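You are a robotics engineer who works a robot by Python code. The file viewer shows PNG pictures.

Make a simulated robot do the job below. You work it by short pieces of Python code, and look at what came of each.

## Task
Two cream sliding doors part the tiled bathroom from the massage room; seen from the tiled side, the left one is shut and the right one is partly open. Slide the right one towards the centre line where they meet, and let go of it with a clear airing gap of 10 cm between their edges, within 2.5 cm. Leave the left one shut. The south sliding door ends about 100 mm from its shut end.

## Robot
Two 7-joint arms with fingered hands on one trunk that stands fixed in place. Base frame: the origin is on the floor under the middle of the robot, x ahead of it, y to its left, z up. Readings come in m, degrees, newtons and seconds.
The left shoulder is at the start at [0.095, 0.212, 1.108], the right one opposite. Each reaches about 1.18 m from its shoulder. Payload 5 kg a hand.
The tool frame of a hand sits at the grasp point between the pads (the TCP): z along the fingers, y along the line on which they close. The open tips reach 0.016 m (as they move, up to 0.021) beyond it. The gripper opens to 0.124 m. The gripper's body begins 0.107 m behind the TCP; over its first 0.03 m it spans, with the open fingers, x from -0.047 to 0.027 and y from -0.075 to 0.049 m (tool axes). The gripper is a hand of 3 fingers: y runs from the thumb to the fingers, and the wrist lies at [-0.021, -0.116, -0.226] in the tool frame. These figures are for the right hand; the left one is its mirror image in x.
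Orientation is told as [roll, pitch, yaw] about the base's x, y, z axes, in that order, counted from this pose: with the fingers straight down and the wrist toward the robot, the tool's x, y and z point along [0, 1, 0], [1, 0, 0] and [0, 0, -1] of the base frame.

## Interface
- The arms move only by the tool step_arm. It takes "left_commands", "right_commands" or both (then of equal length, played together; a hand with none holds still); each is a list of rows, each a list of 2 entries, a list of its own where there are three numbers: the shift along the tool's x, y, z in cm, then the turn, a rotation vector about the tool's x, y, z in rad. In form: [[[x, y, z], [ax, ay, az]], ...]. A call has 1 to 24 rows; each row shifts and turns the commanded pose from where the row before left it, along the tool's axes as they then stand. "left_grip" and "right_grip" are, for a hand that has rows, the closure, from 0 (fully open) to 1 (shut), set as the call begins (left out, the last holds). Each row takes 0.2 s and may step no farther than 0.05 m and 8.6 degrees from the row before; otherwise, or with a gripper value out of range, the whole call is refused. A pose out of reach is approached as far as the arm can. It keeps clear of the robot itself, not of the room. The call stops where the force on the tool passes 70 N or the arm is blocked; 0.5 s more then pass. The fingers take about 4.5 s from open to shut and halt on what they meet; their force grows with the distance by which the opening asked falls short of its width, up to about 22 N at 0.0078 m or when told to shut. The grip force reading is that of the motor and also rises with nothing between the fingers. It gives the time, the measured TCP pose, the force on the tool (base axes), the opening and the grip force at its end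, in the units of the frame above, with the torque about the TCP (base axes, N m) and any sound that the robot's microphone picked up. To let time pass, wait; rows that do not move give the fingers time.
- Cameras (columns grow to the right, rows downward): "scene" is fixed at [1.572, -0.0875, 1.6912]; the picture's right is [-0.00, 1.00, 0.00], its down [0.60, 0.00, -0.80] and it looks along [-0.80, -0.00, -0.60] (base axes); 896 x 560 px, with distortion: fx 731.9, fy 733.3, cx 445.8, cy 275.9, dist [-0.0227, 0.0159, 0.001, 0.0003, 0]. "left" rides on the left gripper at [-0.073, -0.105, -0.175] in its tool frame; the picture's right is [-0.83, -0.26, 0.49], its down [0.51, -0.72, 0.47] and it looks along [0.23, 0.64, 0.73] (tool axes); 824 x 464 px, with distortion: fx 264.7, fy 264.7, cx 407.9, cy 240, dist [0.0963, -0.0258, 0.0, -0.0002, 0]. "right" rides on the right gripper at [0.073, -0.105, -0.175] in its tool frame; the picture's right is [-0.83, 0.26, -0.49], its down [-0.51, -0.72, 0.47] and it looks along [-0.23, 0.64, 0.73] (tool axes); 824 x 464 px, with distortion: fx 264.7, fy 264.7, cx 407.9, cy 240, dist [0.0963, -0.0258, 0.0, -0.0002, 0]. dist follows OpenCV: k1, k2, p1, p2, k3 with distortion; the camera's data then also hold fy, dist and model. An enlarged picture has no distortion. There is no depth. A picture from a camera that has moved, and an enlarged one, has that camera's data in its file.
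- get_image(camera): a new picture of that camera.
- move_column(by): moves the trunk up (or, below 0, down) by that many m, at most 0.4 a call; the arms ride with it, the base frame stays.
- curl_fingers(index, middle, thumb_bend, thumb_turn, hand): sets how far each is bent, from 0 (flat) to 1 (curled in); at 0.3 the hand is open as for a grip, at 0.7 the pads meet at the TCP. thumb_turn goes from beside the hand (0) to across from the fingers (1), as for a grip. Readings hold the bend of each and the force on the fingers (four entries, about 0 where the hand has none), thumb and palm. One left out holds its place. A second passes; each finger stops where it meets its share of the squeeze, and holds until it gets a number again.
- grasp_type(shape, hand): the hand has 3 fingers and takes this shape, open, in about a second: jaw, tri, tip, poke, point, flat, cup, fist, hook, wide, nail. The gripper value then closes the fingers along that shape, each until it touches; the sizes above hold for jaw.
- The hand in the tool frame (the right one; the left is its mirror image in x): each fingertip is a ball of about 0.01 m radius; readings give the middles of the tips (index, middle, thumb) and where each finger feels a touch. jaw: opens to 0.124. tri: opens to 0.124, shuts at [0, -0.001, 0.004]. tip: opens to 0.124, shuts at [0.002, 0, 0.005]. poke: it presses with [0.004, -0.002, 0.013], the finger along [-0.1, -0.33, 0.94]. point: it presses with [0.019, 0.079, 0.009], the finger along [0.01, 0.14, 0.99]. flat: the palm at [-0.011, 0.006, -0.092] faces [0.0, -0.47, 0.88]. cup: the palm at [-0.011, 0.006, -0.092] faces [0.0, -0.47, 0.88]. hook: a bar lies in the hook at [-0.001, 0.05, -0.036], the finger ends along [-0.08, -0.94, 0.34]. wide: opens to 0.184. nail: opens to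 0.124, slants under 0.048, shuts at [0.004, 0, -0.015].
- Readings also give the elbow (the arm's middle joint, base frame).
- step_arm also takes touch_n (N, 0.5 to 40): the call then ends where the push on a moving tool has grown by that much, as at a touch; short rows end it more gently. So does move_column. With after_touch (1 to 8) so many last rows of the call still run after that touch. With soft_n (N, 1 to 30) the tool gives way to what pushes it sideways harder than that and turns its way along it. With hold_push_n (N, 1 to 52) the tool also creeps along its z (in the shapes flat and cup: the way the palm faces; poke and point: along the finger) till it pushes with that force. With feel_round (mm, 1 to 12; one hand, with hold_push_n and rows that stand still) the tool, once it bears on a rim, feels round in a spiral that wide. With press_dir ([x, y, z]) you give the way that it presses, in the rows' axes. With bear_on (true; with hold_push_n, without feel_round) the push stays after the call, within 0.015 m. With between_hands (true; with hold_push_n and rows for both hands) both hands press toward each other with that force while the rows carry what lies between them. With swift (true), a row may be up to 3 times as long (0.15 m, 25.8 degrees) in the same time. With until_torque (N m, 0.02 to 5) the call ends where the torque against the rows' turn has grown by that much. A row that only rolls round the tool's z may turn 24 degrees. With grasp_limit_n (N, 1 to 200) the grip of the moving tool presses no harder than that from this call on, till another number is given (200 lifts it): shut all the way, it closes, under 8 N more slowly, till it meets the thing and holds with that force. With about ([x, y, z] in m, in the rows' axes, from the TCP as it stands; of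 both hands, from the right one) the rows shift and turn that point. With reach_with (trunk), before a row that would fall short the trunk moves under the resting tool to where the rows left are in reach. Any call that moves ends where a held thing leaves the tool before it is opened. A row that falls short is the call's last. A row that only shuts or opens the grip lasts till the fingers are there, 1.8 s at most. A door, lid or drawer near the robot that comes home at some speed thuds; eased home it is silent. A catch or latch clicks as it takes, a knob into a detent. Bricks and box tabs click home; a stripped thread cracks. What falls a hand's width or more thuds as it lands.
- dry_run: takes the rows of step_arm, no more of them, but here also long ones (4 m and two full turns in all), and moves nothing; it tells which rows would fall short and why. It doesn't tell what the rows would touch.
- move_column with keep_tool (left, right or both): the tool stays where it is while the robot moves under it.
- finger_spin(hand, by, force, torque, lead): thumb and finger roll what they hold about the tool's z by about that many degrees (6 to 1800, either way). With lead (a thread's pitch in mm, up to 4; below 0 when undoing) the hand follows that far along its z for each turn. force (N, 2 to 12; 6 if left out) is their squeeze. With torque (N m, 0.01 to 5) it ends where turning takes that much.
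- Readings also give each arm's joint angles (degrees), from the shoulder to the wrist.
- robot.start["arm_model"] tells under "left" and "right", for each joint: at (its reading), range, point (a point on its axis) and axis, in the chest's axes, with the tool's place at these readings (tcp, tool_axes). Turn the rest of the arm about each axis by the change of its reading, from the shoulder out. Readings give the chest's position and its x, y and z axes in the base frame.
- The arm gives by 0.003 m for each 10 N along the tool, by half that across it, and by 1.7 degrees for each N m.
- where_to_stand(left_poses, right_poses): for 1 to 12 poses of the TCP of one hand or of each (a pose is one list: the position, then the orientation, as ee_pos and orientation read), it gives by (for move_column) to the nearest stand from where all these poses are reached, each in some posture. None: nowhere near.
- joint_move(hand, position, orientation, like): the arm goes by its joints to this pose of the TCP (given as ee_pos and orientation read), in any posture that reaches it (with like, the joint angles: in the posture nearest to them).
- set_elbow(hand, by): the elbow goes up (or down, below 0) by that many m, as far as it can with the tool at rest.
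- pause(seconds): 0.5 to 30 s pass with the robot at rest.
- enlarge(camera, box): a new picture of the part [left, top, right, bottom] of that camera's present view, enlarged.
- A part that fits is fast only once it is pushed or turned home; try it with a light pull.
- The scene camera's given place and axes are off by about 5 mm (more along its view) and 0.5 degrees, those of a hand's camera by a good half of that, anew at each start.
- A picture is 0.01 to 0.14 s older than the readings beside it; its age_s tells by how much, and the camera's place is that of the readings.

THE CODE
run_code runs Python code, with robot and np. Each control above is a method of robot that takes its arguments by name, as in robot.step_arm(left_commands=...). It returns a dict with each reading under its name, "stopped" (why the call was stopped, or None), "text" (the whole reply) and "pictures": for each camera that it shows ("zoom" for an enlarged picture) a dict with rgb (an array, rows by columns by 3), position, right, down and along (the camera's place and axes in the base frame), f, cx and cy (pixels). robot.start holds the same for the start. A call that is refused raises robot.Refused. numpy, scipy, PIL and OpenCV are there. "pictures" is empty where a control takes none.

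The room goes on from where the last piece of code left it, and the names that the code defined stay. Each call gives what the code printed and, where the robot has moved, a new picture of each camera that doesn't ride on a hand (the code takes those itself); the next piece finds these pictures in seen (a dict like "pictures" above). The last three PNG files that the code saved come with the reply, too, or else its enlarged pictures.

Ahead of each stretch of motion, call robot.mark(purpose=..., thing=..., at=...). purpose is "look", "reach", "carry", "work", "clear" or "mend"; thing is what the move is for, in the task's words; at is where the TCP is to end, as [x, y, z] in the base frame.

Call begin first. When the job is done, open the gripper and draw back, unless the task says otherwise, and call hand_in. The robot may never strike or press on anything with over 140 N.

Request:
begin()

```text
The code runs in /workdir/runs/start0.
time_s: 0.0
left_ee_pos: [0.6919, 0.3611, 1.1795]
left_orientation: [-0.1, 0.1, 0.0]
left_contact_force: [-0.5, 0.1, -0.5]
left_wrist_torque: [0.02, -0.03, 0.01]
left_opening: 0.1239
left_grasp_force: 0.0
left_shape: jaw
left_bend: [0.3, 0.3, 0.3, 0.97]
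left_finger forces: [0.0, 0.0, 0.0, 0.1, 0.0, 0.1]
left_fingertips: [[-0.0088, 0.0709, 0.004], [0.0165, 0.0714, 0.0055], [-0.0001, -0.0719, 0.0022]]
left_joint angles: [108.4, 52.1, -24.4, 109.3, 65.5, -115.2, 33.5]
left_elbow: [0.4, 0.5806, 1.0512]
right_ee_pos: [0.7084, -0.2459, 1.2418]
right_orientation: [-0.1, 0.0, -0.1]
right_contact_force: [0.9, 0.0, 0.2]
right_wrist_torque: [0.0, -0.03, -0.02]
right_opening: 0.1239
right_grasp_force: 0.0
right_shape: jaw
right_bend: [0.3, 0.3, 0.3, 0.97]
right_finger forces: [0.0, 0.1, 0.1, 0.0, 0.1, 0.0]
right_fingertips: [[0.0083, 0.0714, 0.0033], [-0.0163, 0.0722, 0.0049], [0.0004, -0.073, 0.0026]]
right_joint angles: [128.8, 46.7, -46.2, 105.3, -108.0, 112.3, -133.7]
right_elbow: [0.4398, -0.5425, 1.1547]
trunk travel left (down, up): [-0.298, 0.266]
chest position: [0.0782, 0.0006, 1.1201]
chest axes: [[0.8183, 0.0, -0.5748], [0.0, 1.0, 0.0], [0.5748, 0.0, 0.8183]]
at 0 s; pictures: scene
```

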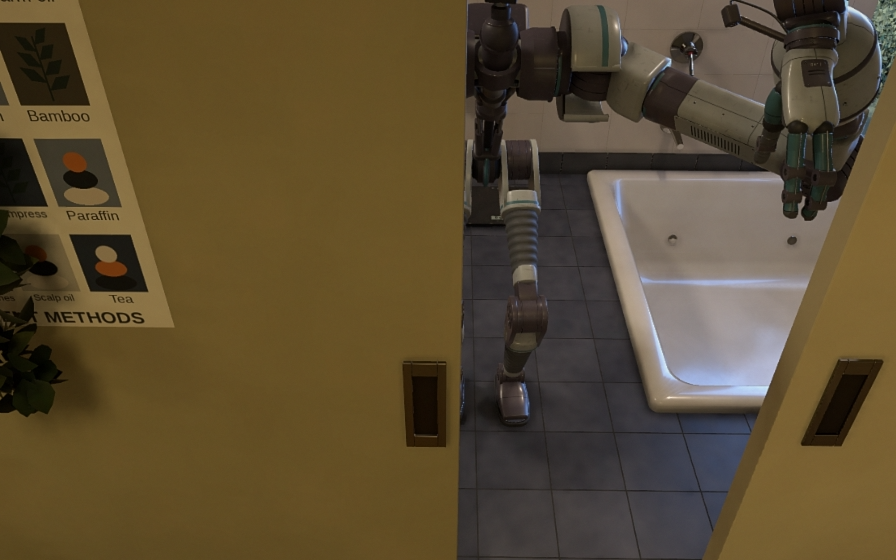

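```python
from PIL import Image
import json
s=robot.start
print(s.keys())
print(s['arm_model'])
P={}
for c in ['left','right','scene']:
    r=robot.get_image(camera=c)
    p=r['pictures'][c]; P[c]=p
    print(c,{k:v for k,v in p.items() if k!='rgb'})
    Image.fromarray(p['rgb']).save(f'{c}0.png')
```

```text
dict_keys(['stopped', 'text', 'time_s', 'left_ee_pos', 'left_orientation', 'left_contact_force', 'left_wrist_torque', 'left_opening', 'left_grasp_force', 'left_shape', 'left_bend', 'left_finger forces', 'left_fingertips', 'left_joint angles', 'left_elbow', 'right_ee_pos', 'right_orientation', 'right_contact_force', 'right_wrist_torque', 'right_opening', 'right_grasp_force', 'right_shape', 'right_bend', 'right_finger forces', 'right_fingertips', 'right_joint angles', 'right_elbow', 'trunk travel left (down, up)', 'chest position', 'chest axes', 'pictures', 'arm_model'])
{'left': {'at': [108.43, 52.14, -24.37, 109.27, 65.47, -115.17, 33.49], 'range': [[-66.0, 170.0], [-23.0, 147.0], [-147.0, 147.0], [2.0, 144.0], [-164.0, 164.0], [-115.0, 115.0], [-172.0, 172.0]], 'point': [[0.02, 0.1279, 0.0], [0.02, 0.2117, 0.0], [0.1035, 0.325, 0.0278], [0.2993, 0.5804, 0.1275], [0.2949, 0.5335, 0.2655], [0.2432, 0.3835, 0.5205], [0.2956, 0.3835, 0.5036]], 'axis': [[0.0, -1.0, 0.0], [-0.3161, 0.0, 0.9487], [-0.5822, -0.7895, -0.194], [0.8128, -0.559, -0.1641], [0.1722, 0.4996, -0.8489], [-0.169, -0.8341, -0.5252], [-0.9516, -0.0008, 0.3074]], 'slides': [False, False, False, False, False, False, False], 'tcp': [0.4676, 0.3623, 0.4025], 'tool_axes': [[-0.0008, 1.0, 0.0002], [0.8182, 0.0005, 0.5749], [0.5749, 0.0006, -0.8182]]}, 'right': {'at': [128.84, 46.72, -46.17, 105.32, -108.03, 112.32, -133.66], 'range': [[-66.0, 170.0], [-23.0, 147.0], [-147.0, 147.0], [2.0, 144.0], [-164.0,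 164.0], [-115.0, 115.0], [-172.0, 172.0]], 'point': [[0.02, -0.128, 0.0], [0.02, -0.2117, 0.0], [0.0966, -0.3162, 0.0617], [0.2746, -0.5422, 0.2369], [0.2695, -0.4682, 0.3624], [0.2198, -0.2671, 0.5798], [0.2722, -0.2672, 0.563]], 'axis': [[0.0, -1.0, 0.0], [0.6271, 0.0, -0.7789], [0.534, -0.728, 0.4299], [-0.8451, -0.4748, 0.2458], [-0.1654, 0.6694, 0.7243], [-0.2219, 0.6903, -0.6887], [0.9518, -0.0002, -0.3069]], 'slides': [False, False, False, False, False, False, False], 'tcp': [0.4443, -0.2458, 0.462], 'tool_axes': [[0.0001, 1.0, -0.0001], [0.8178, 0.0, 0.5754], [0.5754, -0.0002, -0.8178]]}}
left {'position': array([0.5868, 0.2883, 1.3569]), 'right': array([-0.2616, -0.8299, -0.4928]), 'down': array([-0.7212,  0.5074, -0.4716]), 'along': array([ 0.6414,  0.232 , -0.7312]), 'f': 264.7, 'cx': 407.9, 'cy': 240.0, 'fy': 264.7, 'dist': array([ 0.0963, -0.0258,  0.    , -0.0002,  0.    ]), 'model': 'radial', 'age_s': 0.049}
right {'position': array([ 0.6029, -0.1732,  1.4174]), 'right': array([ 0.2618, -0.8297,  0.493 ]), 'down': array([-0.7204, -0.508 , -0.4722]), 'along': array([ 0.6422, -0.2316, -0.7307]), 'f': 264.7, 'cx': 407.9, 'cy': 240.0, 'fy': 264.7, 'dist': array([ 0.0963, -0.0258,  0.    , -0.0002,  0.    ]), 'model': 'radial', 'age_s': 0.025}
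scene {'position': array([ 1.572 , -0.0875,  1.6912]), 'right': array([-0.0043,  1.    ,  0.    ]), 'down': array([ 0.6041,  0.0026, -0.7969]), 'along': array([-0.7969, -0.0035, -0.6041]), 'f': 731.9, 'cx': 445.8, 'cy': 275.9, 'fy': 733.3, 'dist': array([-0.0227,  0.0159,  0.001 ,  0.0003,  0.    ]), 'model': 'radial', 'age_s': 0.045}
at 0 s; pictures: left0.png, right0.png, scene0.png
```

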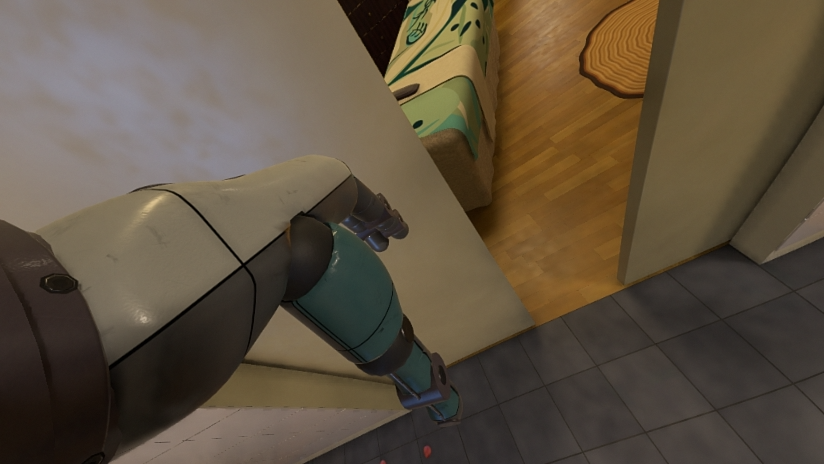

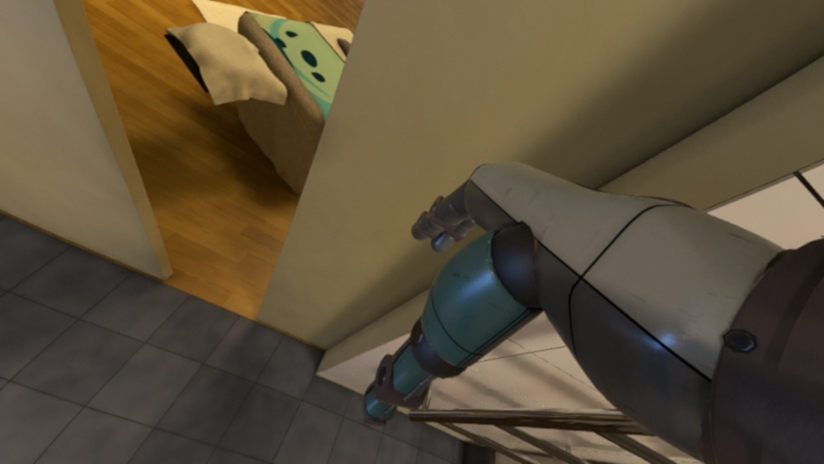

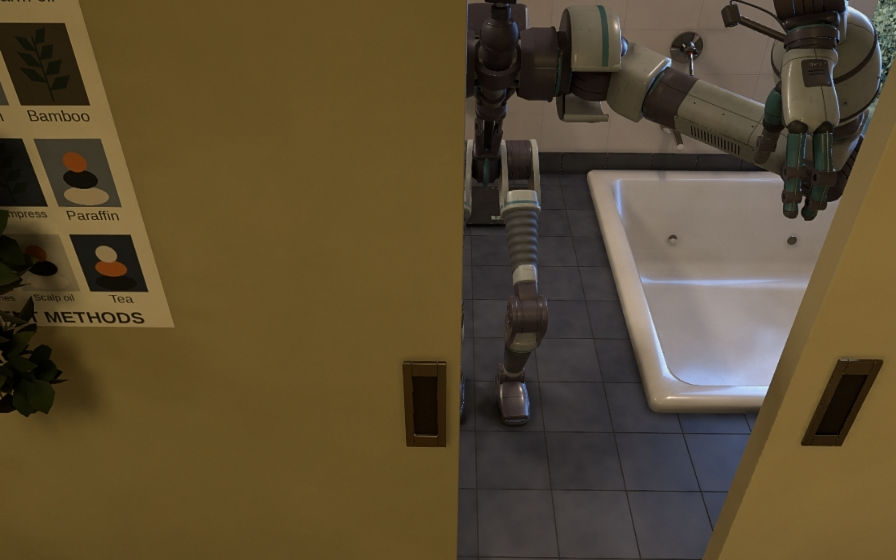

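```python
import cv2
def ray(p,u,v):
    K=np.array([[p['f'],0,p['cx']],[0,p.get('fy',p['f']),p['cy']],[0,0,1.]])
    d=p.get('dist')
    d=np.zeros(5) if d is None else np.array(d,float)
    x,y=cv2.undistortPointsIter(np.array([[[u,v]]],float),K,d,None,None,(3,100,1e-9))[0,0]
    r=x*np.array(p['right'])+y*np.array(p['down'])+np.array(p['along'])
    return np.array(p['position']),r/np.linalg.norm(r)
def hit(p,u,v,ax,val):
    o,r=ray(p,u,v); return o+r*(val-o[ax])/r[ax]
for c,pts in {'left':[(535,326),(626,287),(618,281),(730,243),(762,264),(450,366)],'right':[(164,280),(173,273),(256,319),(326,351),(316,374),(0,211)]}.items():
    for u,v in pts: print(c,u,v,hit(P[c],u,v,2,0).round(3))
Z={}
for n,c,b in [('a','left',[500,230,660,350]),('b','right',[140,240,300,350]),('c','scene',[380,330,500,470])]:
    r=robot.enlarge(camera=c,box=b); Z[n]=r['pictures']['zoom']; Image.fromarray(Z[n]['rgb']).save(f'z{n}.png'); print({k:v for k,v in Z[n].items() if k!='rgb'},Z[n]['rgb'].shape)
```

```text
left 535 326 [0.943 0.294 0.   ]
left 626 287 [ 0.943 -0.089  0.   ]
left 618 281 [ 0.976 -0.083  0.   ]
left 730 243 [ 0.943 -0.445 -0.   ]
left 762 264 [ 0.842 -0.448  0.   ]
left 450 366 [0.936 0.736 0.   ]
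right 164 280 [0.963 0.309 0.   ]
right 173 273 [1.001 0.305 0.   ]
right 256 319 [ 0.962 -0.071  0.   ]
right 326 351 [ 0.957 -0.423  0.   ]
right 316 374 [ 0.855 -0.427  0.   ]
right 0 211 [0.957 0.846 0.   ]
{'position': array([0.5868, 0.2883, 1.3569]), 'right': array([-0.2616, -0.8299, -0.4928]), 'down': array([-0.7212,  0.5074, -0.4716]), 'along': array([ 0.6414,  0.232 , -0.7312]), 'f': 1038.1, 'cx': -230.5, 'cy': 38.7, 'age_s': 0.049} (460, 824, 3)
{'position': array([ 0.6029, -0.1732,  1.4174]), 'right': array([ 0.2618, -0.8297,  0.493 ]), 'down': array([-0.7204, -0.508 , -0.4722]), 'along': array([ 0.6422, -0.2316, -0.7307]), 'f': 1138.0, 'cx': 1177.5, 'cy': -0.1, 'age_s': 0.025} (460, 824, 3)
{'position': array([ 1.572 , -0.0875,  1.6912]), 'right': array([-0.0043,  1.    ,  0.    ]), 'down': array([ 0.6041,  0.0026, -0.7969]), 'along': array([-0.7969, -0.0035, -0.6041]), 'f': 2947.6, 'cx': 471.3, 'cy': -217.7, 'age_s': 0.045} (563, 896, 3)
at 0 s; pictures: za.png, zb.png, zc.png
```

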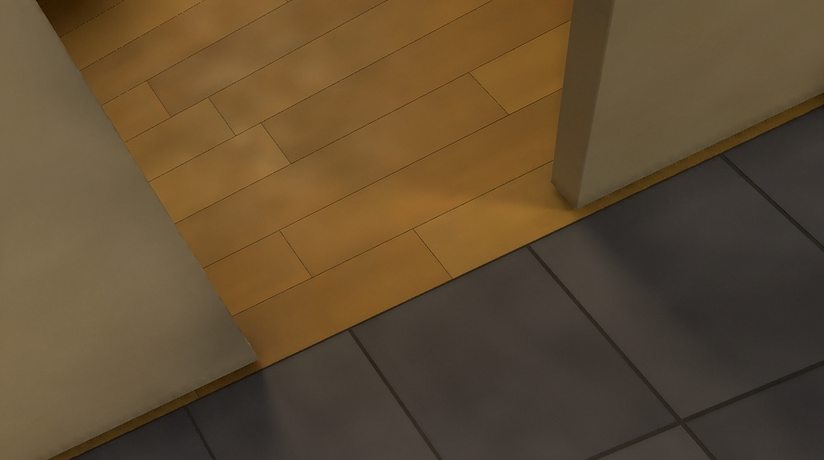

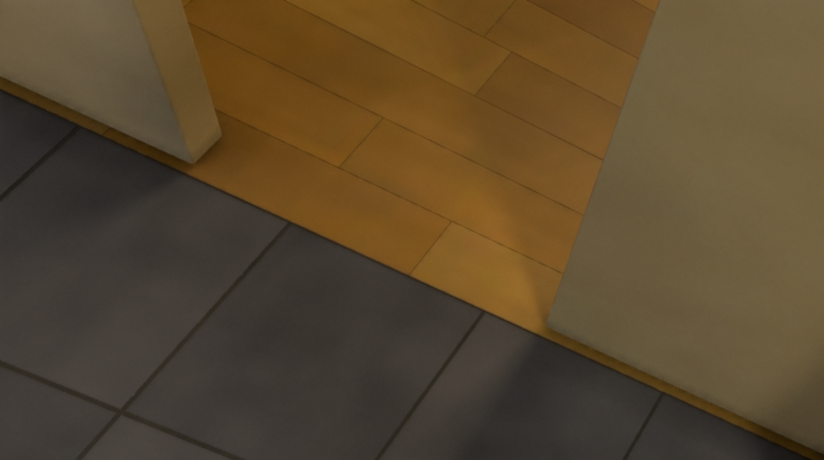

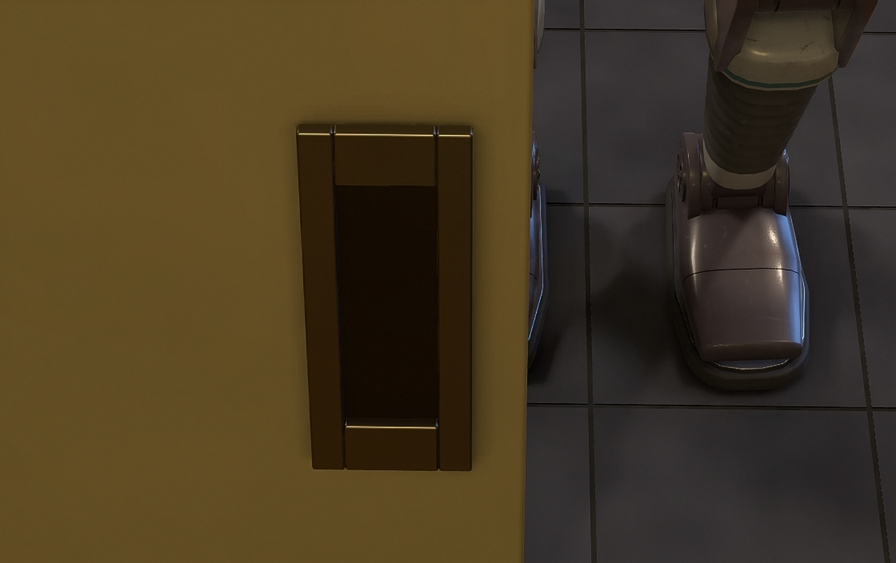

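```python
for n,c,b in [('d','scene',[700,0,896,240]),('e','scene',[690,330,896,560]),('f','left',[560,0,760,150])]:
    r=robot.enlarge(camera=c,box=b); Z[n]=r['pictures']['zoom']; Image.fromarray(Z[n]['rgb']).save(f'z{n}.png'); print({k:v for k,v in Z[n].items() if k in('f','cx','cy')},Z[n]['rgb'].shape)
for n,pts in {'a':[(257,361),(577,208),(552,186)],'b':[(191,163),(221,135),(547,325)]}.items():
    for u,v in pts: print(n,u,v,hit(Z[n],u,v,2,0.01).round(4))
for u,v in [(298,133),(473,134),(313,468),(471,470),(336,185),(436,186),(346,425),(437,426),(532,100),(524,550)]:
    print(u,v,hit(Z['c'],u,v,0,0.99).round(4))
```

```text
{'f': 1703.8, 'cx': -169.6, 'cy': 647.0} (563, 896, 3)
{'f': 1784.6, 'cx': -220.1, 'cy': -131.9} (563, 896, 3)
{'f': 860.8, 'cx': -346.3, 'cy': 728.9} (460, 824, 3)
a 257 361 [0.9446 0.2881 0.01  ]
a 577 208 [ 0.9489 -0.0857  0.01  ]
a 552 186 [ 0.9805 -0.082   0.01  ]
b 191 163 [0.9611 0.3031 0.01  ]
b 221 135 [0.9973 0.3019 0.01  ]
b 547 325 [ 0.963  -0.0707  0.01  ]
298 133 [ 0.99   -0.1373  1.13  ]
473 134 [ 0.99   -0.0896  1.1298]
313 468 [ 0.99   -0.1377  0.9909]
471 470 [ 0.99   -0.0902  0.9903]
336 185 [ 0.99   -0.1275  1.1102]
436 186 [ 0.99   -0.0998  1.1099]
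346 425 [ 0.99   -0.1273  1.0104]
437 426 [ 0.99   -0.1003  1.0101]
532 100 [ 0.99   -0.0737  1.1425]
524 550 [ 0.99   -0.0738  0.9527]
at 0 s; pictures: zd.png, ze.png, zf.png
```

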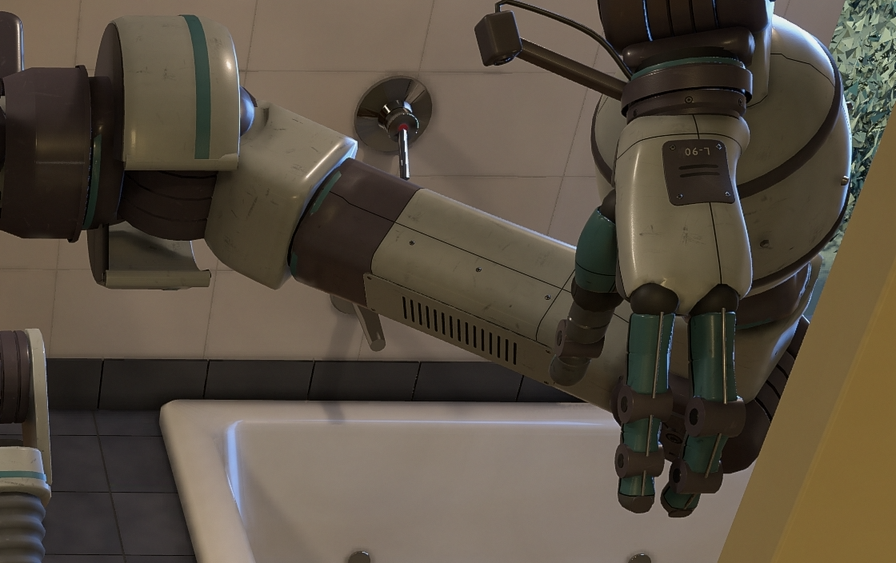

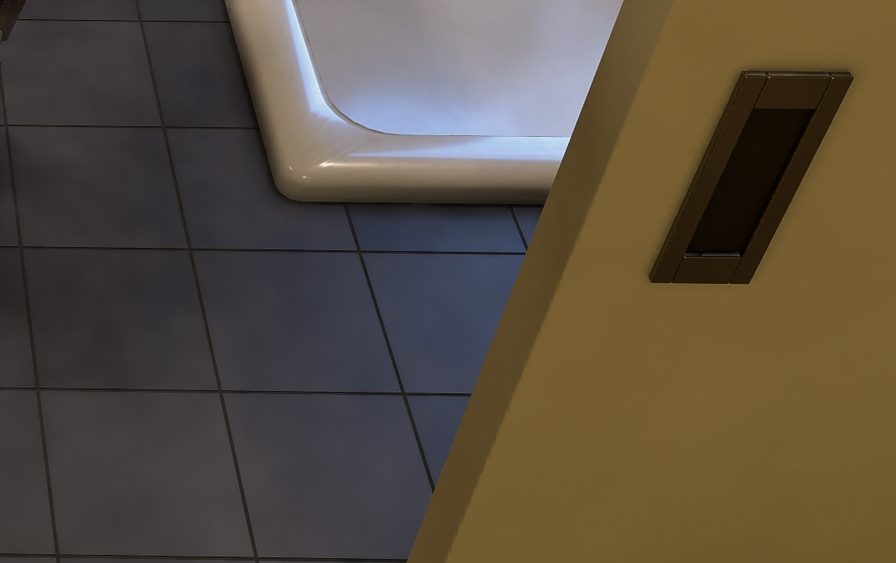

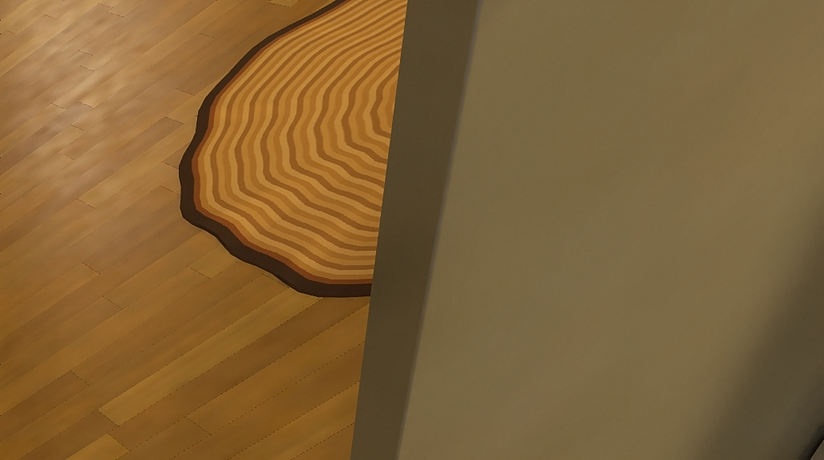

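```python
from scipy.optimize import least_squares
from scipy.spatial.transform import Rotation as Rot
from scipy.ndimage import map_coordinates, gaussian_filter1d
def proj(p,X,e=None):
    X=np.atleast_2d(X); Rm=np.array([p['right'],p['down'],p['along']])
    c=(X-np.array(p['position']))@Rm.T
    if e is not None: c=Rot.from_rotvec(e[:3]).apply(c)+e[3:]
    x=c[:,0]/c[:,2]; y=c[:,1]/c[:,2]
    d=p.get('dist')
    if d is not None:
        r2=x*x+y*y; k=1+d[0]*r2+d[1]*r2**2+d[4]*r2**3
        x,y=x*k+2*d[2]*x*y+d[3]*(r2+2*x*x), y*k+d[2]*(r2+2*y*y)+2*d[3]*x*y
    return np.c_[p['f']*x+p['cx'],p.get('fy',p['f'])*y+p['cy']]
def edge(p,a,b,n=20,w=5):
    a=np.array(a,float);b=np.array(b,float);t=(b-a)/np.linalg.norm(b-a);nn=np.array([-t[1],t[0]])
    im=p['rgb'].astype(float); ss=np.arange(-w-2,w+2.01,.25); offs=[]; fs=np.linspace(0.03,.97,n)
    for f in fs:
        c=a+(b-a)*f; prof=0
        for k in range(-2,3):
            q=c+k*t+ss[:,None]*nn
            prof=prof+np.stack([map_coordinates(im[...,j],[q[:,1],q[:,0]],order=1,mode='nearest') for j in range(3)],1)
        g=np.linalg.norm(gaussian_filter1d(prof,3,axis=0,order=1),axis=1); g[np.abs(ss)>w]=0
        offs.append(ss[g.argmax()])
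    offs=np.array(offs); co=least_squares(lambda c:np.polyval(c,fs)-offs,[0,0,np.median(offs)],loss='cauchy',f_scale=.3).x
    return np.array([a+(b-a)*f+np.polyval(co,f)*nn for f in (0.1,.5,.9)]),np.median(np.abs(np.polyval(co,fs)-offs))
# (camera, picture, door, face, a, b)
E=[('left',Z['a'],'L',0,(38,0),(256,358)),('left',Z['a'],'R',0,(613,0),(577,205)),('left',Z['a'],'R',1,(573,0),(552,183)),
('left',Z['f'],'R',1,(407,0),(351,459)),('left',Z['f'],'R',0,(480,0),(398,459)),('left',P['left'],'L',0,(338,0),(466,212)),
('right',Z['b'],'L',0,(134,0),(191,160)),('right',Z['b'],'L',1,(180,0),(221,132)),('right',Z['b'],'R',0,(659,0),(548,322)),
('right',P['right'],'R',0,(364,0),(301,195)),('right',P['right'],'L',1,(89,0),(150,200)),
('scene',Z['c'],'R',2,(533,0),(524,560)),('scene',Z['e'],'L',0,(624,0),(407,562)),('scene',Z['e'],'L',1,(672,0),(447,562)),('scene',Z['d'],'L',0,(895,108),(719,562))]
OBS=[]
for c,p,d,f,a,b in E:
    pts,res=edge(p,a,b); OBS.append((c,p,d,f,pts)); print(c,d,f,pts.round(1).tolist(),round(res,2))
PT=[('left',Z['a'],'L',0,(257,361)),('left',Z['a'],'R',0,(577,208)),('right',Z['b'],'L',0,(191,163)),('right',Z['b'],'R',0,(547,325))]
FL=[[('left',Z['a'],(680,421)),('right',Z['b'],(122,411))],[('left',Z['a'],(529,245)),('right',Z['b'],(483,312))],[('left',Z['a'],(350,330)),('right',Z['b'],(290,222))]]
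R0=np.array([[0,1,0],[1,0,0],[0,0,-1.]]).T
tips=np.array(s['left_ee_pos'])+np.array(s['left_fingertips'])@R0.T
print('tips in scene',proj(Z['d'],tips),'in left',proj(P['left'],tips))
ci={'left':0,'right':1,'scene':2}
def linres(p,e,x,y,pts):
    zs=np.linspace(-0.1,1.6,341); X=np.c_[np.full_like(zs,x),np.full_like(zs,y),zs]
    cc=(X-p['position']); ok=(cc@p['along'])/np.linalg.norm(cc,axis=1)>0.47
    q=proj(p,X[ok],e); out=[]
    for pt in pts:
        i=min(np.linalg.norm(q-pt,axis=1).argmin(),len(q)-2); t=q[i+1]-q[i]; t/=np.linalg.norm(t)
        out.append(t[0]*(pt-q[i])[1]-t[1]*(pt-q[i])[0])
    return np.array(out)
def res(v):
    xn,th,yl,yr,zb=v[:5]; e=v[5:23].reshape(3,6); out=[]
    for c,p,d,f,pts in OBS:
        out+=list(linres(p,e[ci[c]],xn+th*min(f,1),yl if d=='L' else yr,pts)/(p['f']*0.0015))
    for c,p,d,f,uv in PT:
        out+=list((proj(p,[xn+th*f,yl if d=='L' else yr,zb],e[ci[c]])[0]-uv)/(p['f']*0.0015))
    out.append((zb-0.01)/0.004)
    for i,k in enumerate([.55,.55,1]): out+=list(e[i,:3]/(k*0.006))+list(e[i,3:]/(k*0.004))
    return np.array(out)
f=least_squares(res,np.r_[.955,.036,.295,-.075,.01,np.zeros(18)],x_scale=.01)
print(f.x[:5].round(4),np.sqrt(np.diag(np.linalg.inv(f.jac.T@f.jac)))[:5].round(4),f.cost); EE=f.x[5:].reshape(3,6); print(EE.round(4))
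print('tips in scene corr',proj(Z['d'],tips,EE[2]))
```

```text
left L 0 [[58.2, 36.8], [146.3, 179.4], [235.5, 321.4]] 0.19
left R 0 [[610.7, 20.7], [595.6, 102.6], [580.6, 184.5]] 0.1
left R 1 [[570.8, 18.3], [561.6, 91.4], [552.4, 164.5]] 0.06
left R 1 [[401.4, 45.9], [378.3, 229.4], [355.4, 413.0]] 0.07
left R 0 [[474.1, 46.3], [439.9, 229.7], [406.2, 413.1]] 0.23
left L 0 [[350.0, 21.7], [400.6, 106.9], [451.9, 191.6]] 0.09
right L 0 [[137.1, 16.9], [160.9, 80.6], [185.8, 143.8]] 0.24
right L 1 [[184.6, 13.0], [201.0, 65.8], [217.0, 118.8]] 0.08
right R 0 [[648.2, 32.3], [601.9, 160.5], [556.8, 289.0]] 0.1
right R 0 [[358.2, 19.6], [333.0, 97.7], [307.2, 175.5]] 0.1
right L 1 [[90.4, 21.4], [115.0, 101.4], [142.0, 180.6]] 0.1
scene R 2 [[532.8, 56.0], [528.8, 280.0], [524.4, 504.0]] 0.21
scene L 0 [[601.6, 55.9], [514.8, 280.7], [427.8, 505.4]] 0.03
scene L 1 [[650.5, 56.6], [559.4, 280.9], [467.7, 505.1]] 0.18
scene L 0 [[874.8, 152.4], [804.7, 334.1], [734.6, 515.8]] 0.14
tips in scene [[621.37496276 510.08006029]
 [666.14883005 512.92820618]
 [552.75144323 384.59695668]] in left [[397.97379817 230.94023628]
 [378.04513532 244.23280989]
 [439.23471151 397.09207137]]
[ 0.9593  0.0376  0.2918 -0.0775  0.0131] [0.002  0.0005 0.0018 0.0016 0.0036] 18.512974578951056
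[[-0.0068  0.006  -0.0014  0.0017 -0.0002 -0.001 ]
 [ 0.0019 -0.0046  0.0019  0.0001 -0.002   0.    ]
 [ 0.0063  0.0018  0.0034  0.0027 -0.0012  0.0016]]
tips in scene corr [[629.45188888 500.04287773]
 [674.23316174 503.03818069]
 [561.18283908 374.43432796]]
at 0 s; pictures: none, as the robot has not moved
```

```python
r=robot.enlarge(camera='left',box=[280,140,460,280]); Z['g']=r['pictures']['zoom']; Image.fromarray(Z['g']['rgb']).save('zg.png')
r=robot.enlarge(camera='scene',box=[740,100,860,225]); Z['h']=r['pictures']['zoom']; Image.fromarray(Z['h']['rgb']).save('zh.png')
tcp=np.array(s['left_ee_pos'])
off=np.array([636,497])-proj(Z['d'],tips)[0]
for nm,uv,tx in [('iK',(655,298),-.007),('iP',(645,405),-.008),('iD',(640,462),-.0085),('iT',(636,497),-.0088),('mK',(715,298),.021),('mP',(716,417),.019),('mD',(696,477),.0175),('mT',(679,500),.0165)]:
    X=hit(Z['d'],*(np.array(uv)-off),1,tcp[1]+tx); print(nm,((X-tcp)@R0).round(4))
```

```text
iK [-0.007   0.0201 -0.093 ]
iP [-0.008   0.0474 -0.0414]
iD [-0.0085  0.0625 -0.0137]
iT [-0.0088  0.0708  0.004 ]
mK [ 0.021   0.029  -0.0974]
mP [ 0.019   0.0727 -0.0485]
mD [ 0.0175  0.0765 -0.0127]
mT [0.0165 0.0696 0.0067]
at 0 s; pictures: zg.png, zh.png
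```

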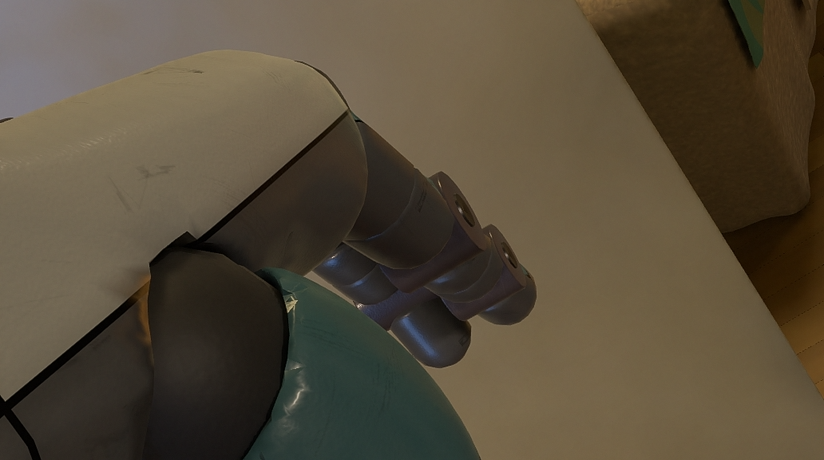

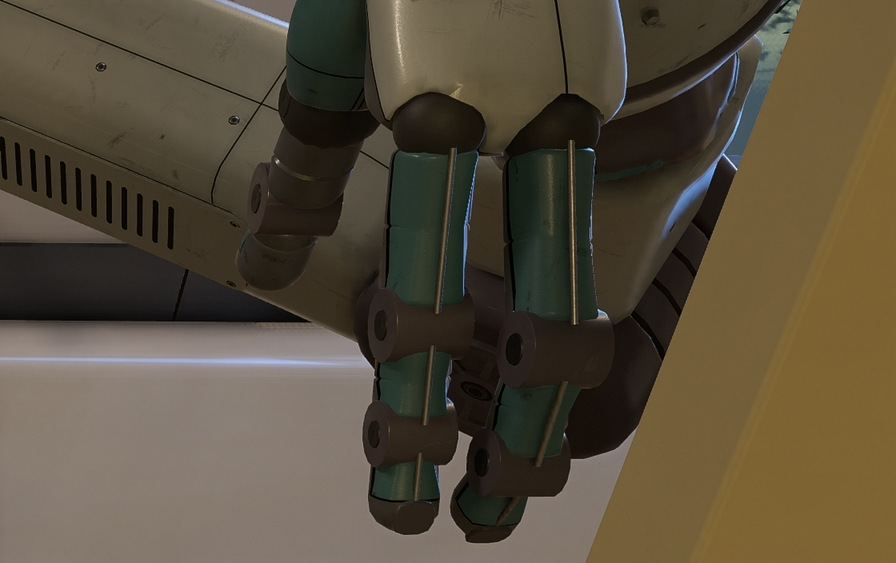

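```python
from scipy.spatial.transform import Slerp
XN,TH,YL,YR=0.958,0.0376,0.292,-0.0775
def Rof(o): return Rot.from_euler('xyz',o,degrees=True).as_matrix()@R0
def Rth(t):
    t=np.radians(t); return np.array([[0,0,-1],[np.cos(t),np.sin(t),0],[np.sin(t),-np.cos(t),0]]).T
def ori(R): return Rot.from_matrix(R@R0.T).as_euler('xyz',degrees=True)
def rows(p,R,path):
    out=[]
    for q,Q in path:
        out.append([(R.T@(q-p)*100).tolist(),Rot.from_matrix(R.T@Q).as_rotvec().tolist()]); p,R=q,Q
    return out
def chain(pts,r,n=4): return [(np.array(a)+(np.array(b)-np.array(a))*t,r) for a,b in zip(pts[:-1],pts[1:]) for t in np.linspace(0,1,n)]
BODY=chain([(0,.025,-.094),(0,-.045,-.128)],.02)+chain([(.01,-.055,-.135),(.021,-.083,-.182)],.045)+[(np.array([.021,-.116,-.226]),.07),(np.array([-.073,-.105,-.175]),.03)]
OPEN=chain([(-.007,.022,-.093),(-.008,.05,-.042),(-.009,.071,.004)],.011)+chain([(.02,.027,-.096),(.019,.073,-.048),(.017,.078,-.013),(.016,.071,.005)],.012)+chain([(0,-.04,-.09),(0,-.072,-.04),(0,-.072,.002)],.012)
def clear(p,R,M):
    o=[]
    for y0,y1 in((YL,1.2),(-1,yr_now)):
        d=[]
        for c,r in M:
            w=p+R@c; d.append(np.hypot(max(XN-w[0],0,w[0]-XN-TH),max(y0-w[1],0,w[1]-y1))-r)
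        o.append(round(min(d),3))
    return o
yr_now=YR
p0=np.array(s['left_ee_pos']); Rs=Rof(s['left_orientation']); Rg=Rth(15)
pre=np.array([0.974,-0.03,1.06]); pg=np.array([0.977,-0.122,1.06])
ctrl=np.array([p0,[0.72,0.16,1.12],[0.95,0.09,1.06],pre])
sl=Slerp([0,1],Rot.from_matrix([Rs,Rg])); N=20; path=[]
for i in range(1,N+1):
    u=i/N; t=0.5*u+0.5*(3*u*u-2*u**3)
    b=np.array([(1-t)**3,3*t*(1-t)**2,3*t*t*(1-t),t**3])@ctrl
    path.append((b,sl(min(1,t/0.8)).as_matrix()))
rw=rows(p0,Rs,path)
for (q,Q),r_ in zip(path,rw): print(q.round(3),clear(q,Q,BODY+OPEN),round(np.linalg.norm(r_[0]),1),round(np.degrees(np.linalg.norm(r_[1])),1))
print('grasp',clear(pg,Rg,BODY+OPEN),ori(Rg))
pe=pg+[0,0.267,0]; yr_now=YR+.267; print('end',clear(pe,Rg,BODY+OPEN)); yr_now=YR
print(robot.dry_run(left_commands=rows(p0,Rs,path+[(pg,Rg),(pe,Rg),(pe+[-.2,.01,0],Rth(25))]))['text'])
```

```text
[0.695 0.344 1.174] [np.float64(0.173), np.float64(0.444)] 1.8 3.3
[0.7   0.324 1.168] [np.float64(0.169), np.float64(0.425)] 2.2 4.0
[0.707 0.302 1.161] [np.float64(0.162), np.float64(0.402)] 2.5 4.7
[0.717 0.278 1.153] [np.float64(0.152), np.float64(0.377)] 2.7 5.3
[0.731 0.253 1.144] [np.float64(0.14), np.float64(0.35)] 2.9 5.8
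[0.747 0.229 1.134] [np.float64(0.128), np.float64(0.322)] 3.1 6.2
[0.766 0.204 1.125] [np.float64(0.118), np.float64(0.293)] 3.2 6.6
[0.788 0.18  1.115] [np.float64(0.107), np.float64(0.264)] 3.3 6.8
[0.811 0.157 1.106] [np.float64(0.101), np.float64(0.237)] 3.4 7.0
[0.834 0.135 1.097] [np.float64(0.101), np.float64(0.211)] 3.4 7.1
[0.858 0.114 1.089] [np.float64(0.105), np.float64(0.188)] 3.3 7.1
[0.881 0.094 1.082] [np.float64(0.109), np.float64(0.168)] 3.1 7.0
[0.902 0.074 1.076] [np.float64(0.114), np.float64(0.151)] 2.9 6.8
[0.921 0.056 1.071] [np.float64(0.124), np.float64(0.135)] 2.7 6.6
[0.937 0.038 1.067] [np.float64(0.129), np.float64(0.118)] 2.4 6.2
[0.95  0.022 1.064] [np.float64(0.126), np.float64(0.098)] 2.1 0.4
[0.96  0.006 1.062] [np.float64(0.125), np.float64(0.08)] 1.8 0.0
[ 0.967 -0.008  1.061] [np.float64(0.126), np.float64(0.066)] 1.6 0.0
[ 0.971 -0.02   1.06 ] [np.float64(0.13), np.float64(0.055)] 1.3 0.0
[ 0.974 -0.03   1.06 ] [np.float64(0.134), np.float64(0.047)] 1.1 0.0
grasp [np.float64(0.202), np.float64(0.01)] [-90.   0.  15.]
end [np.float64(0.025), np.float64(0.01)]
every row is in reach
left fingertips at the last pose, as now bent (base frame): [[0.844, 0.183, 1.069], [0.844, 0.182, 1.044], [0.713, 0.124, 1.06]]
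at 0 s; pictures: scene
```

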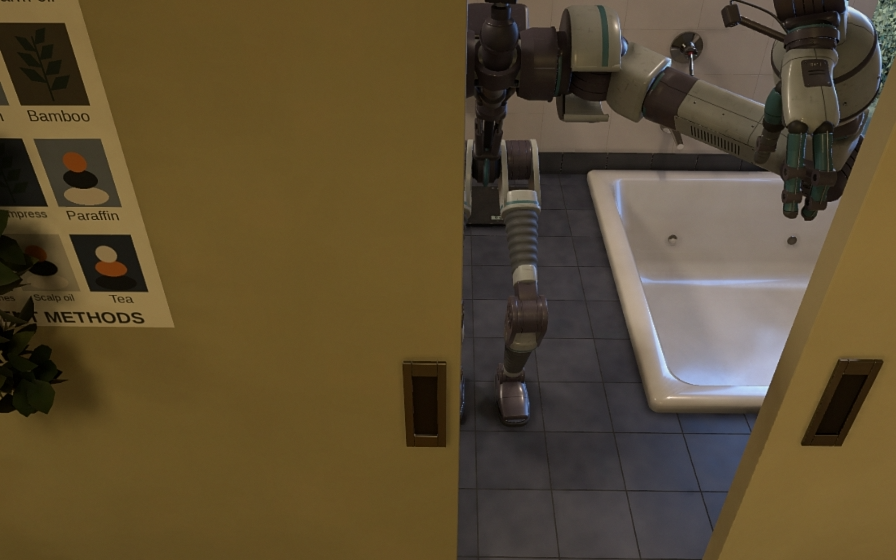

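```python
robot.mark(purpose='reach',thing='right sliding door',at=pg.tolist())
r=robot.step_arm(left_commands=rw,left_grip=0); print(r['text']); last=r
cp,cR=path[-1]
P1={}
for c in ['left','right']:
    P1[c]=robot.get_image(camera=c)['pictures'][c]; Image.fromarray(P1[c]['rgb']).save(f'{c}1.png')
Z['i']=robot.enlarge(camera='scene',box=[380,280,680,470])['pictures']['zoom']; Image.fromarray(Z['i']['rgb']).save('zi.png')
```

```text
time_s: 4.5
left_ee_pos: [0.9764, -0.027, 1.0603]
left_orientation: [-89.8, -0.2, 14.9]
left_contact_force: [0.7, -0.1, 0.2]
left_wrist_torque: [-0.01, 0.01, 0.0]
left_opening: 0.1239
left_grasp_force: 0.1
left_shape: jaw
left_bend: [0.3, 0.3, 0.3, 0.97]
left_finger forces: [0.1, 0.0, 0.0, 0.0, 0.0, 0.0]
left_fingertips: [[-0.0088, 0.0709, 0.004], [0.0153, 0.0725, 0.0057], [-0.0001, -0.0719, 0.0022]]
left_joint angles: [81.6, 13.5, -22.4, 87.4, 51.4, -37.1, 73.5]
left_elbow: [0.4582, 0.3094, 0.8116]
right_ee_pos: [0.7085, -0.2459, 1.2417]
right_orientation: [-0.1, 0.0, -0.1]
right_contact_force: [-0.4, -0.2, -0.8]
right_wrist_torque: [0.01, 0.01, 0.03]
right_opening: 0.1239
right_grasp_force: 0.0
right_shape: jaw
right_bend: [0.3, 0.3, 0.3, 0.97]
right_finger forces: [0.0, 0.0, 0.0, 0.0, 0.0, 0.0]
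right_fingertips: [[0.0083, 0.0714, 0.0033], [-0.0163, 0.0722, 0.0049], [0.0004, -0.073, 0.0026]]
right_joint angles: [128.9, 46.7, -46.2, 105.3, -108.0, 112.3, -133.7]
right_elbow: [0.4398, -0.5425, 1.1547]
left joints allow a turn about the tool's z of: [20.0, -160.0]
trunk travel left (down, up): [-0.298, 0.266]
chest position: [0.0783, 0.0007, 1.1199]
chest axes: [[0.8182, -0.0001, -0.575], [0.0001, 1.0, -0.0001], [0.575, 0.0, 0.8182]]
at 5 s; pictures: scene, left1.png, right1.png, zi.png
```

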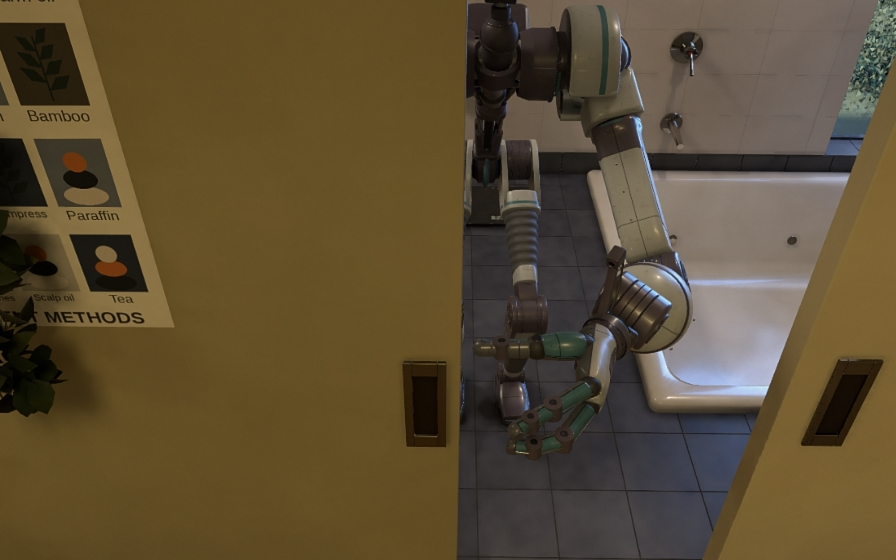

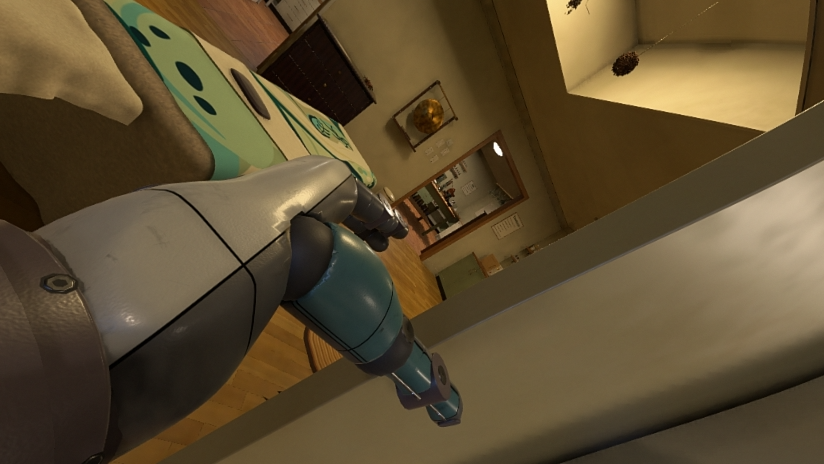

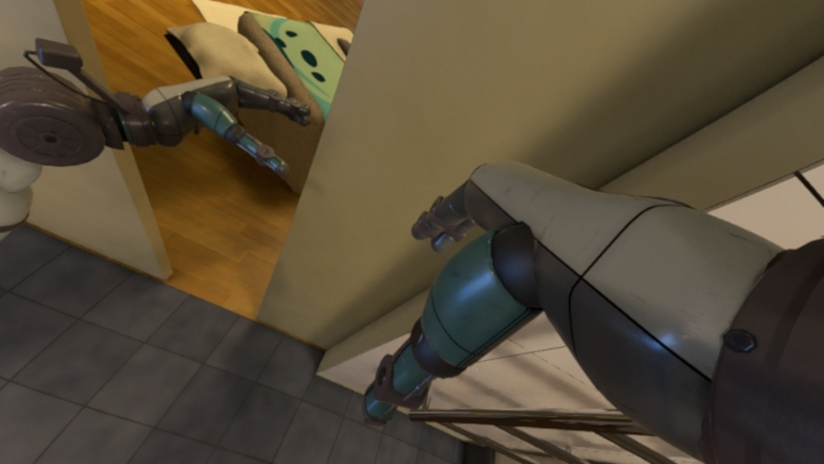

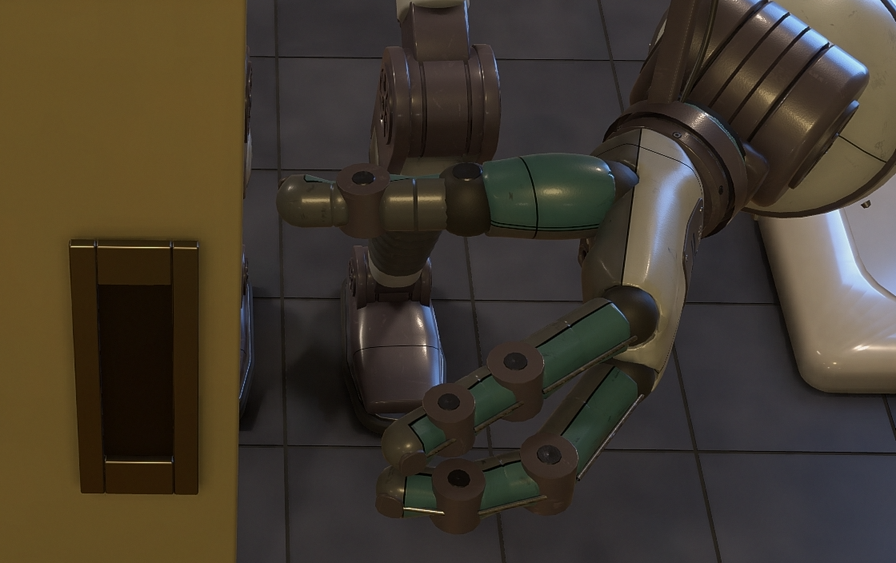

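```python
for c,p,d,f_,a,b in [('left',P1['left'],'R',1,(450,299),(640,200)),('left',P1['left'],'R',0,(470,326),(660,238))]:
    pts,rs=edge(p,a,b,w=4); OBS.append((c,p,d,f_,pts)); print(pts.round(1).tolist(),rs)
def wt(r): return np.array(r['left_ee_pos'])+np.array(r['left_fingertips'])@Rof(r['left_orientation']).T
t1=wt(last); print(t1.round(4),proj(Z['i'],t1,EE[2]))
TO=[(Z['i'],t1[0],(406,446)),(Z['i'],t1[1],(399,493)),(Z['i'],t1[2],(301,201)),(Z['d'],tips[0],(636,497)),(Z['d'],tips[2],(567,368))]
def res2(v):
    e=v[5:23].reshape(3,6)
    return np.r_[res(v),np.concatenate([(proj(p,X,e[2])[0]-uv)/(p['f']*.002) for p,X,uv in TO])]
f=least_squares(res2,f.x,x_scale=.01,loss='soft_l1')
print(f.x[:5].round(4),np.sqrt(np.diag(np.linalg.inv(f.jac.T@f.jac)))[:5].round(4),f.cost); EE=f.x[5:].reshape(3,6); print(EE.round(4))
def hitc(p,e,uv,ax,val):
    X0=hit(p,*uv,ax,val); idx=[i for i in range(3) if i!=ax]
    def g(w):
        X=X0.copy(); X[idx]=w; return proj(p,X,e)[0]-uv
    X0[idx]=least_squares(g,X0[idx]).x; return X0
XN,TH,YL,YR=f.x[:4]
for uv in [(336,185),(436,186),(346,425),(437,426)]: print(hitc(Z['c'],EE[2],uv,0,XN+TH+.005).round(4))
print('back of hand',[(hitc(Z['i'],EE[2],uv,2,1.05)-last['left_ee_pos']).round(3) for uv in [(660,380),(680,325),(695,260),(703,235),(745,200),(860,110)]])
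```

```text
[[467.6, 286.4], [543.4, 246.5], [619.7, 207.3]] 0.1275402728164059
[[488.8, 316.7], [564.2, 280.2], [640.9, 246.5]] 0.1488284673596716
[[ 1.0459 -0.0127  1.0693]
 [ 1.048  -0.0138  1.0452]
 [ 0.9075 -0.0476  1.0601]] [[416.8837988  456.08398942]
 [410.18339949 502.99955105]
 [308.65590289 213.34635106]]
[ 0.9587  0.0376  0.2934 -0.0756  0.0141] [0.0017 0.0004 0.0012 0.0013 0.0047] 21.018798932997292
[[-0.0055  0.0071 -0.0002  0.0019 -0.0014 -0.0007]
 [ 0.0023 -0.0044  0.0022  0.0016 -0.0005  0.0002]
 [ 0.0079  0.0076  0.0077 -0.0037 -0.0043 -0.    ]]
[ 1.0013 -0.1287  1.1059]
[ 1.0013 -0.1012  1.106 ]
[ 1.0013 -0.1284  1.0059]
[ 1.0013 -0.1015  1.0059]
back of hand [array([ 0.018,  0.116, -0.01 ]), array([-0.011,  0.129, -0.01 ]), array([-0.048,  0.141, -0.01 ]), array([-0.063,  0.147, -0.01 ]), array([-0.085,  0.168, -0.01 ]), array([-0.145,  0.231, -0.01 ])]
at 5 s; pictures: none, as the robot has not moved
```

```python
def lin(p,R,q,Q,n,ease=.6):
    sl=Slerp([0,1],Rot.from_matrix([R,Q])); o=[]
    for i in range(1,n+1):
        u=i/n; t=min(1,(1-ease)*u+ease*(3*u*u-2*u**3)); o.append((p+(q-p)*t,sl(t).as_matrix()))
    return o
def show(r): print('\n'.join(l for l in r['text'].split('\n') if not l.startswith(('right','chest','trunk'))),'\nstopped:',r['stopped'])
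Rg=Rth(18); pg=np.array([0.977,-0.121,1.058]); yr_now=YR
print(clear(pg,Rg,BODY+OPEN))
robot.mark(purpose='reach',thing='right sliding door',at=pg.tolist())
r=robot.step_arm(left_commands=rows(cp,cR,lin(cp,cR,pg,Rg,8))); show(r); cp,cR=pg,Rg
if r['stopped'] is None and np.linalg.norm(r['left_contact_force'])<4:
    r=robot.step_arm(left_commands=[[[0,0,0],[0,0,0]]]*6,left_grip=1); show(r)
last=r; print(wt(r).round(4))
Image.fromarray(robot.get_image(camera='left')['pictures']['left']['rgb']).save('left2.png')
Z['j']=robot.enlarge(camera='scene',box=[340,300,600,470])['pictures']['zoom']; Image.fromarray(Z['j']['rgb']).save('zj.png')
```

```text
[np.float64(0.216), np.float64(0.007)]
time_s: 6.6
left_ee_pos: [0.9783, -0.1194, 1.0579]
left_orientation: [-89.8, -0.1, 17.9]
left_contact_force: [-0.6, -0.1, -0.2]
left_wrist_torque: [-0.02, -0.03, 0.01]
left_opening: 0.1239
left_grasp_force: 0.1
left_shape: jaw
left_bend: [0.3, 0.3, 0.3, 0.97]
left_finger forces: [0.0, 0.0, 0.0, 0.0, 0.1, 0.0]
left_fingertips: [[-0.0088, 0.0709, 0.004], [0.0153, 0.0725, 0.0057], [-0.0001, -0.0719, 0.0022]]
left_joint angles: [84.4, 9.3, -31.0, 85.6, 33.3, -33.1, 91.2]
left_elbow: [0.477, 0.2722, 0.8238]
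left joints allow a turn about the tool's z of: [140.0, -160.0] 
stopped: None
time_s: 11.5
left_ee_pos: [0.9776, -0.1205, 1.0579]
left_orientation: [-89.8, -0.1, 17.2]
left_contact_force: [1.7, 0.3, 0.2]
left_mean force: [0.45, 0.04, 0.21]
left_wrist_torque: [0.0, 0.01, -0.31]
left_opening: 0.0344
left_grasp_force: 22.1
left_shape: jaw
left_bend: [0.61, 0.6, 0.57, 1.0]
left_finger forces: [13.9, 7.0, 0.0, 0.0, 19.3, 0.1]
left_fingertips: [[-0.0072, 0.0249, 0.0034], [0.016, 0.0251, 0.0045], [-0.0003, -0.0307, 0.0032]]
left_touch: [[-0.0077, 0.0198, -0.0001], [0.0154, 0.018, 0.0024], [0.0003, -0.023, 0.0052]]
left_joint angles: [84.6, 9.6, -31.3, 85.4, 34.3, -32.8, 90.7]
left_elbow: [0.4738, 0.2735, 0.8241]
left joints allow a turn about the tool's z of: [140.0, -160.0] 
stopped: None
[[ 1.0024 -0.1164  1.0651]
 [ 1.0029 -0.1173  1.0419]
 [ 0.9492 -0.1326  1.0581]]
at 12 s; pictures: scene, left2.png, zj.png
```

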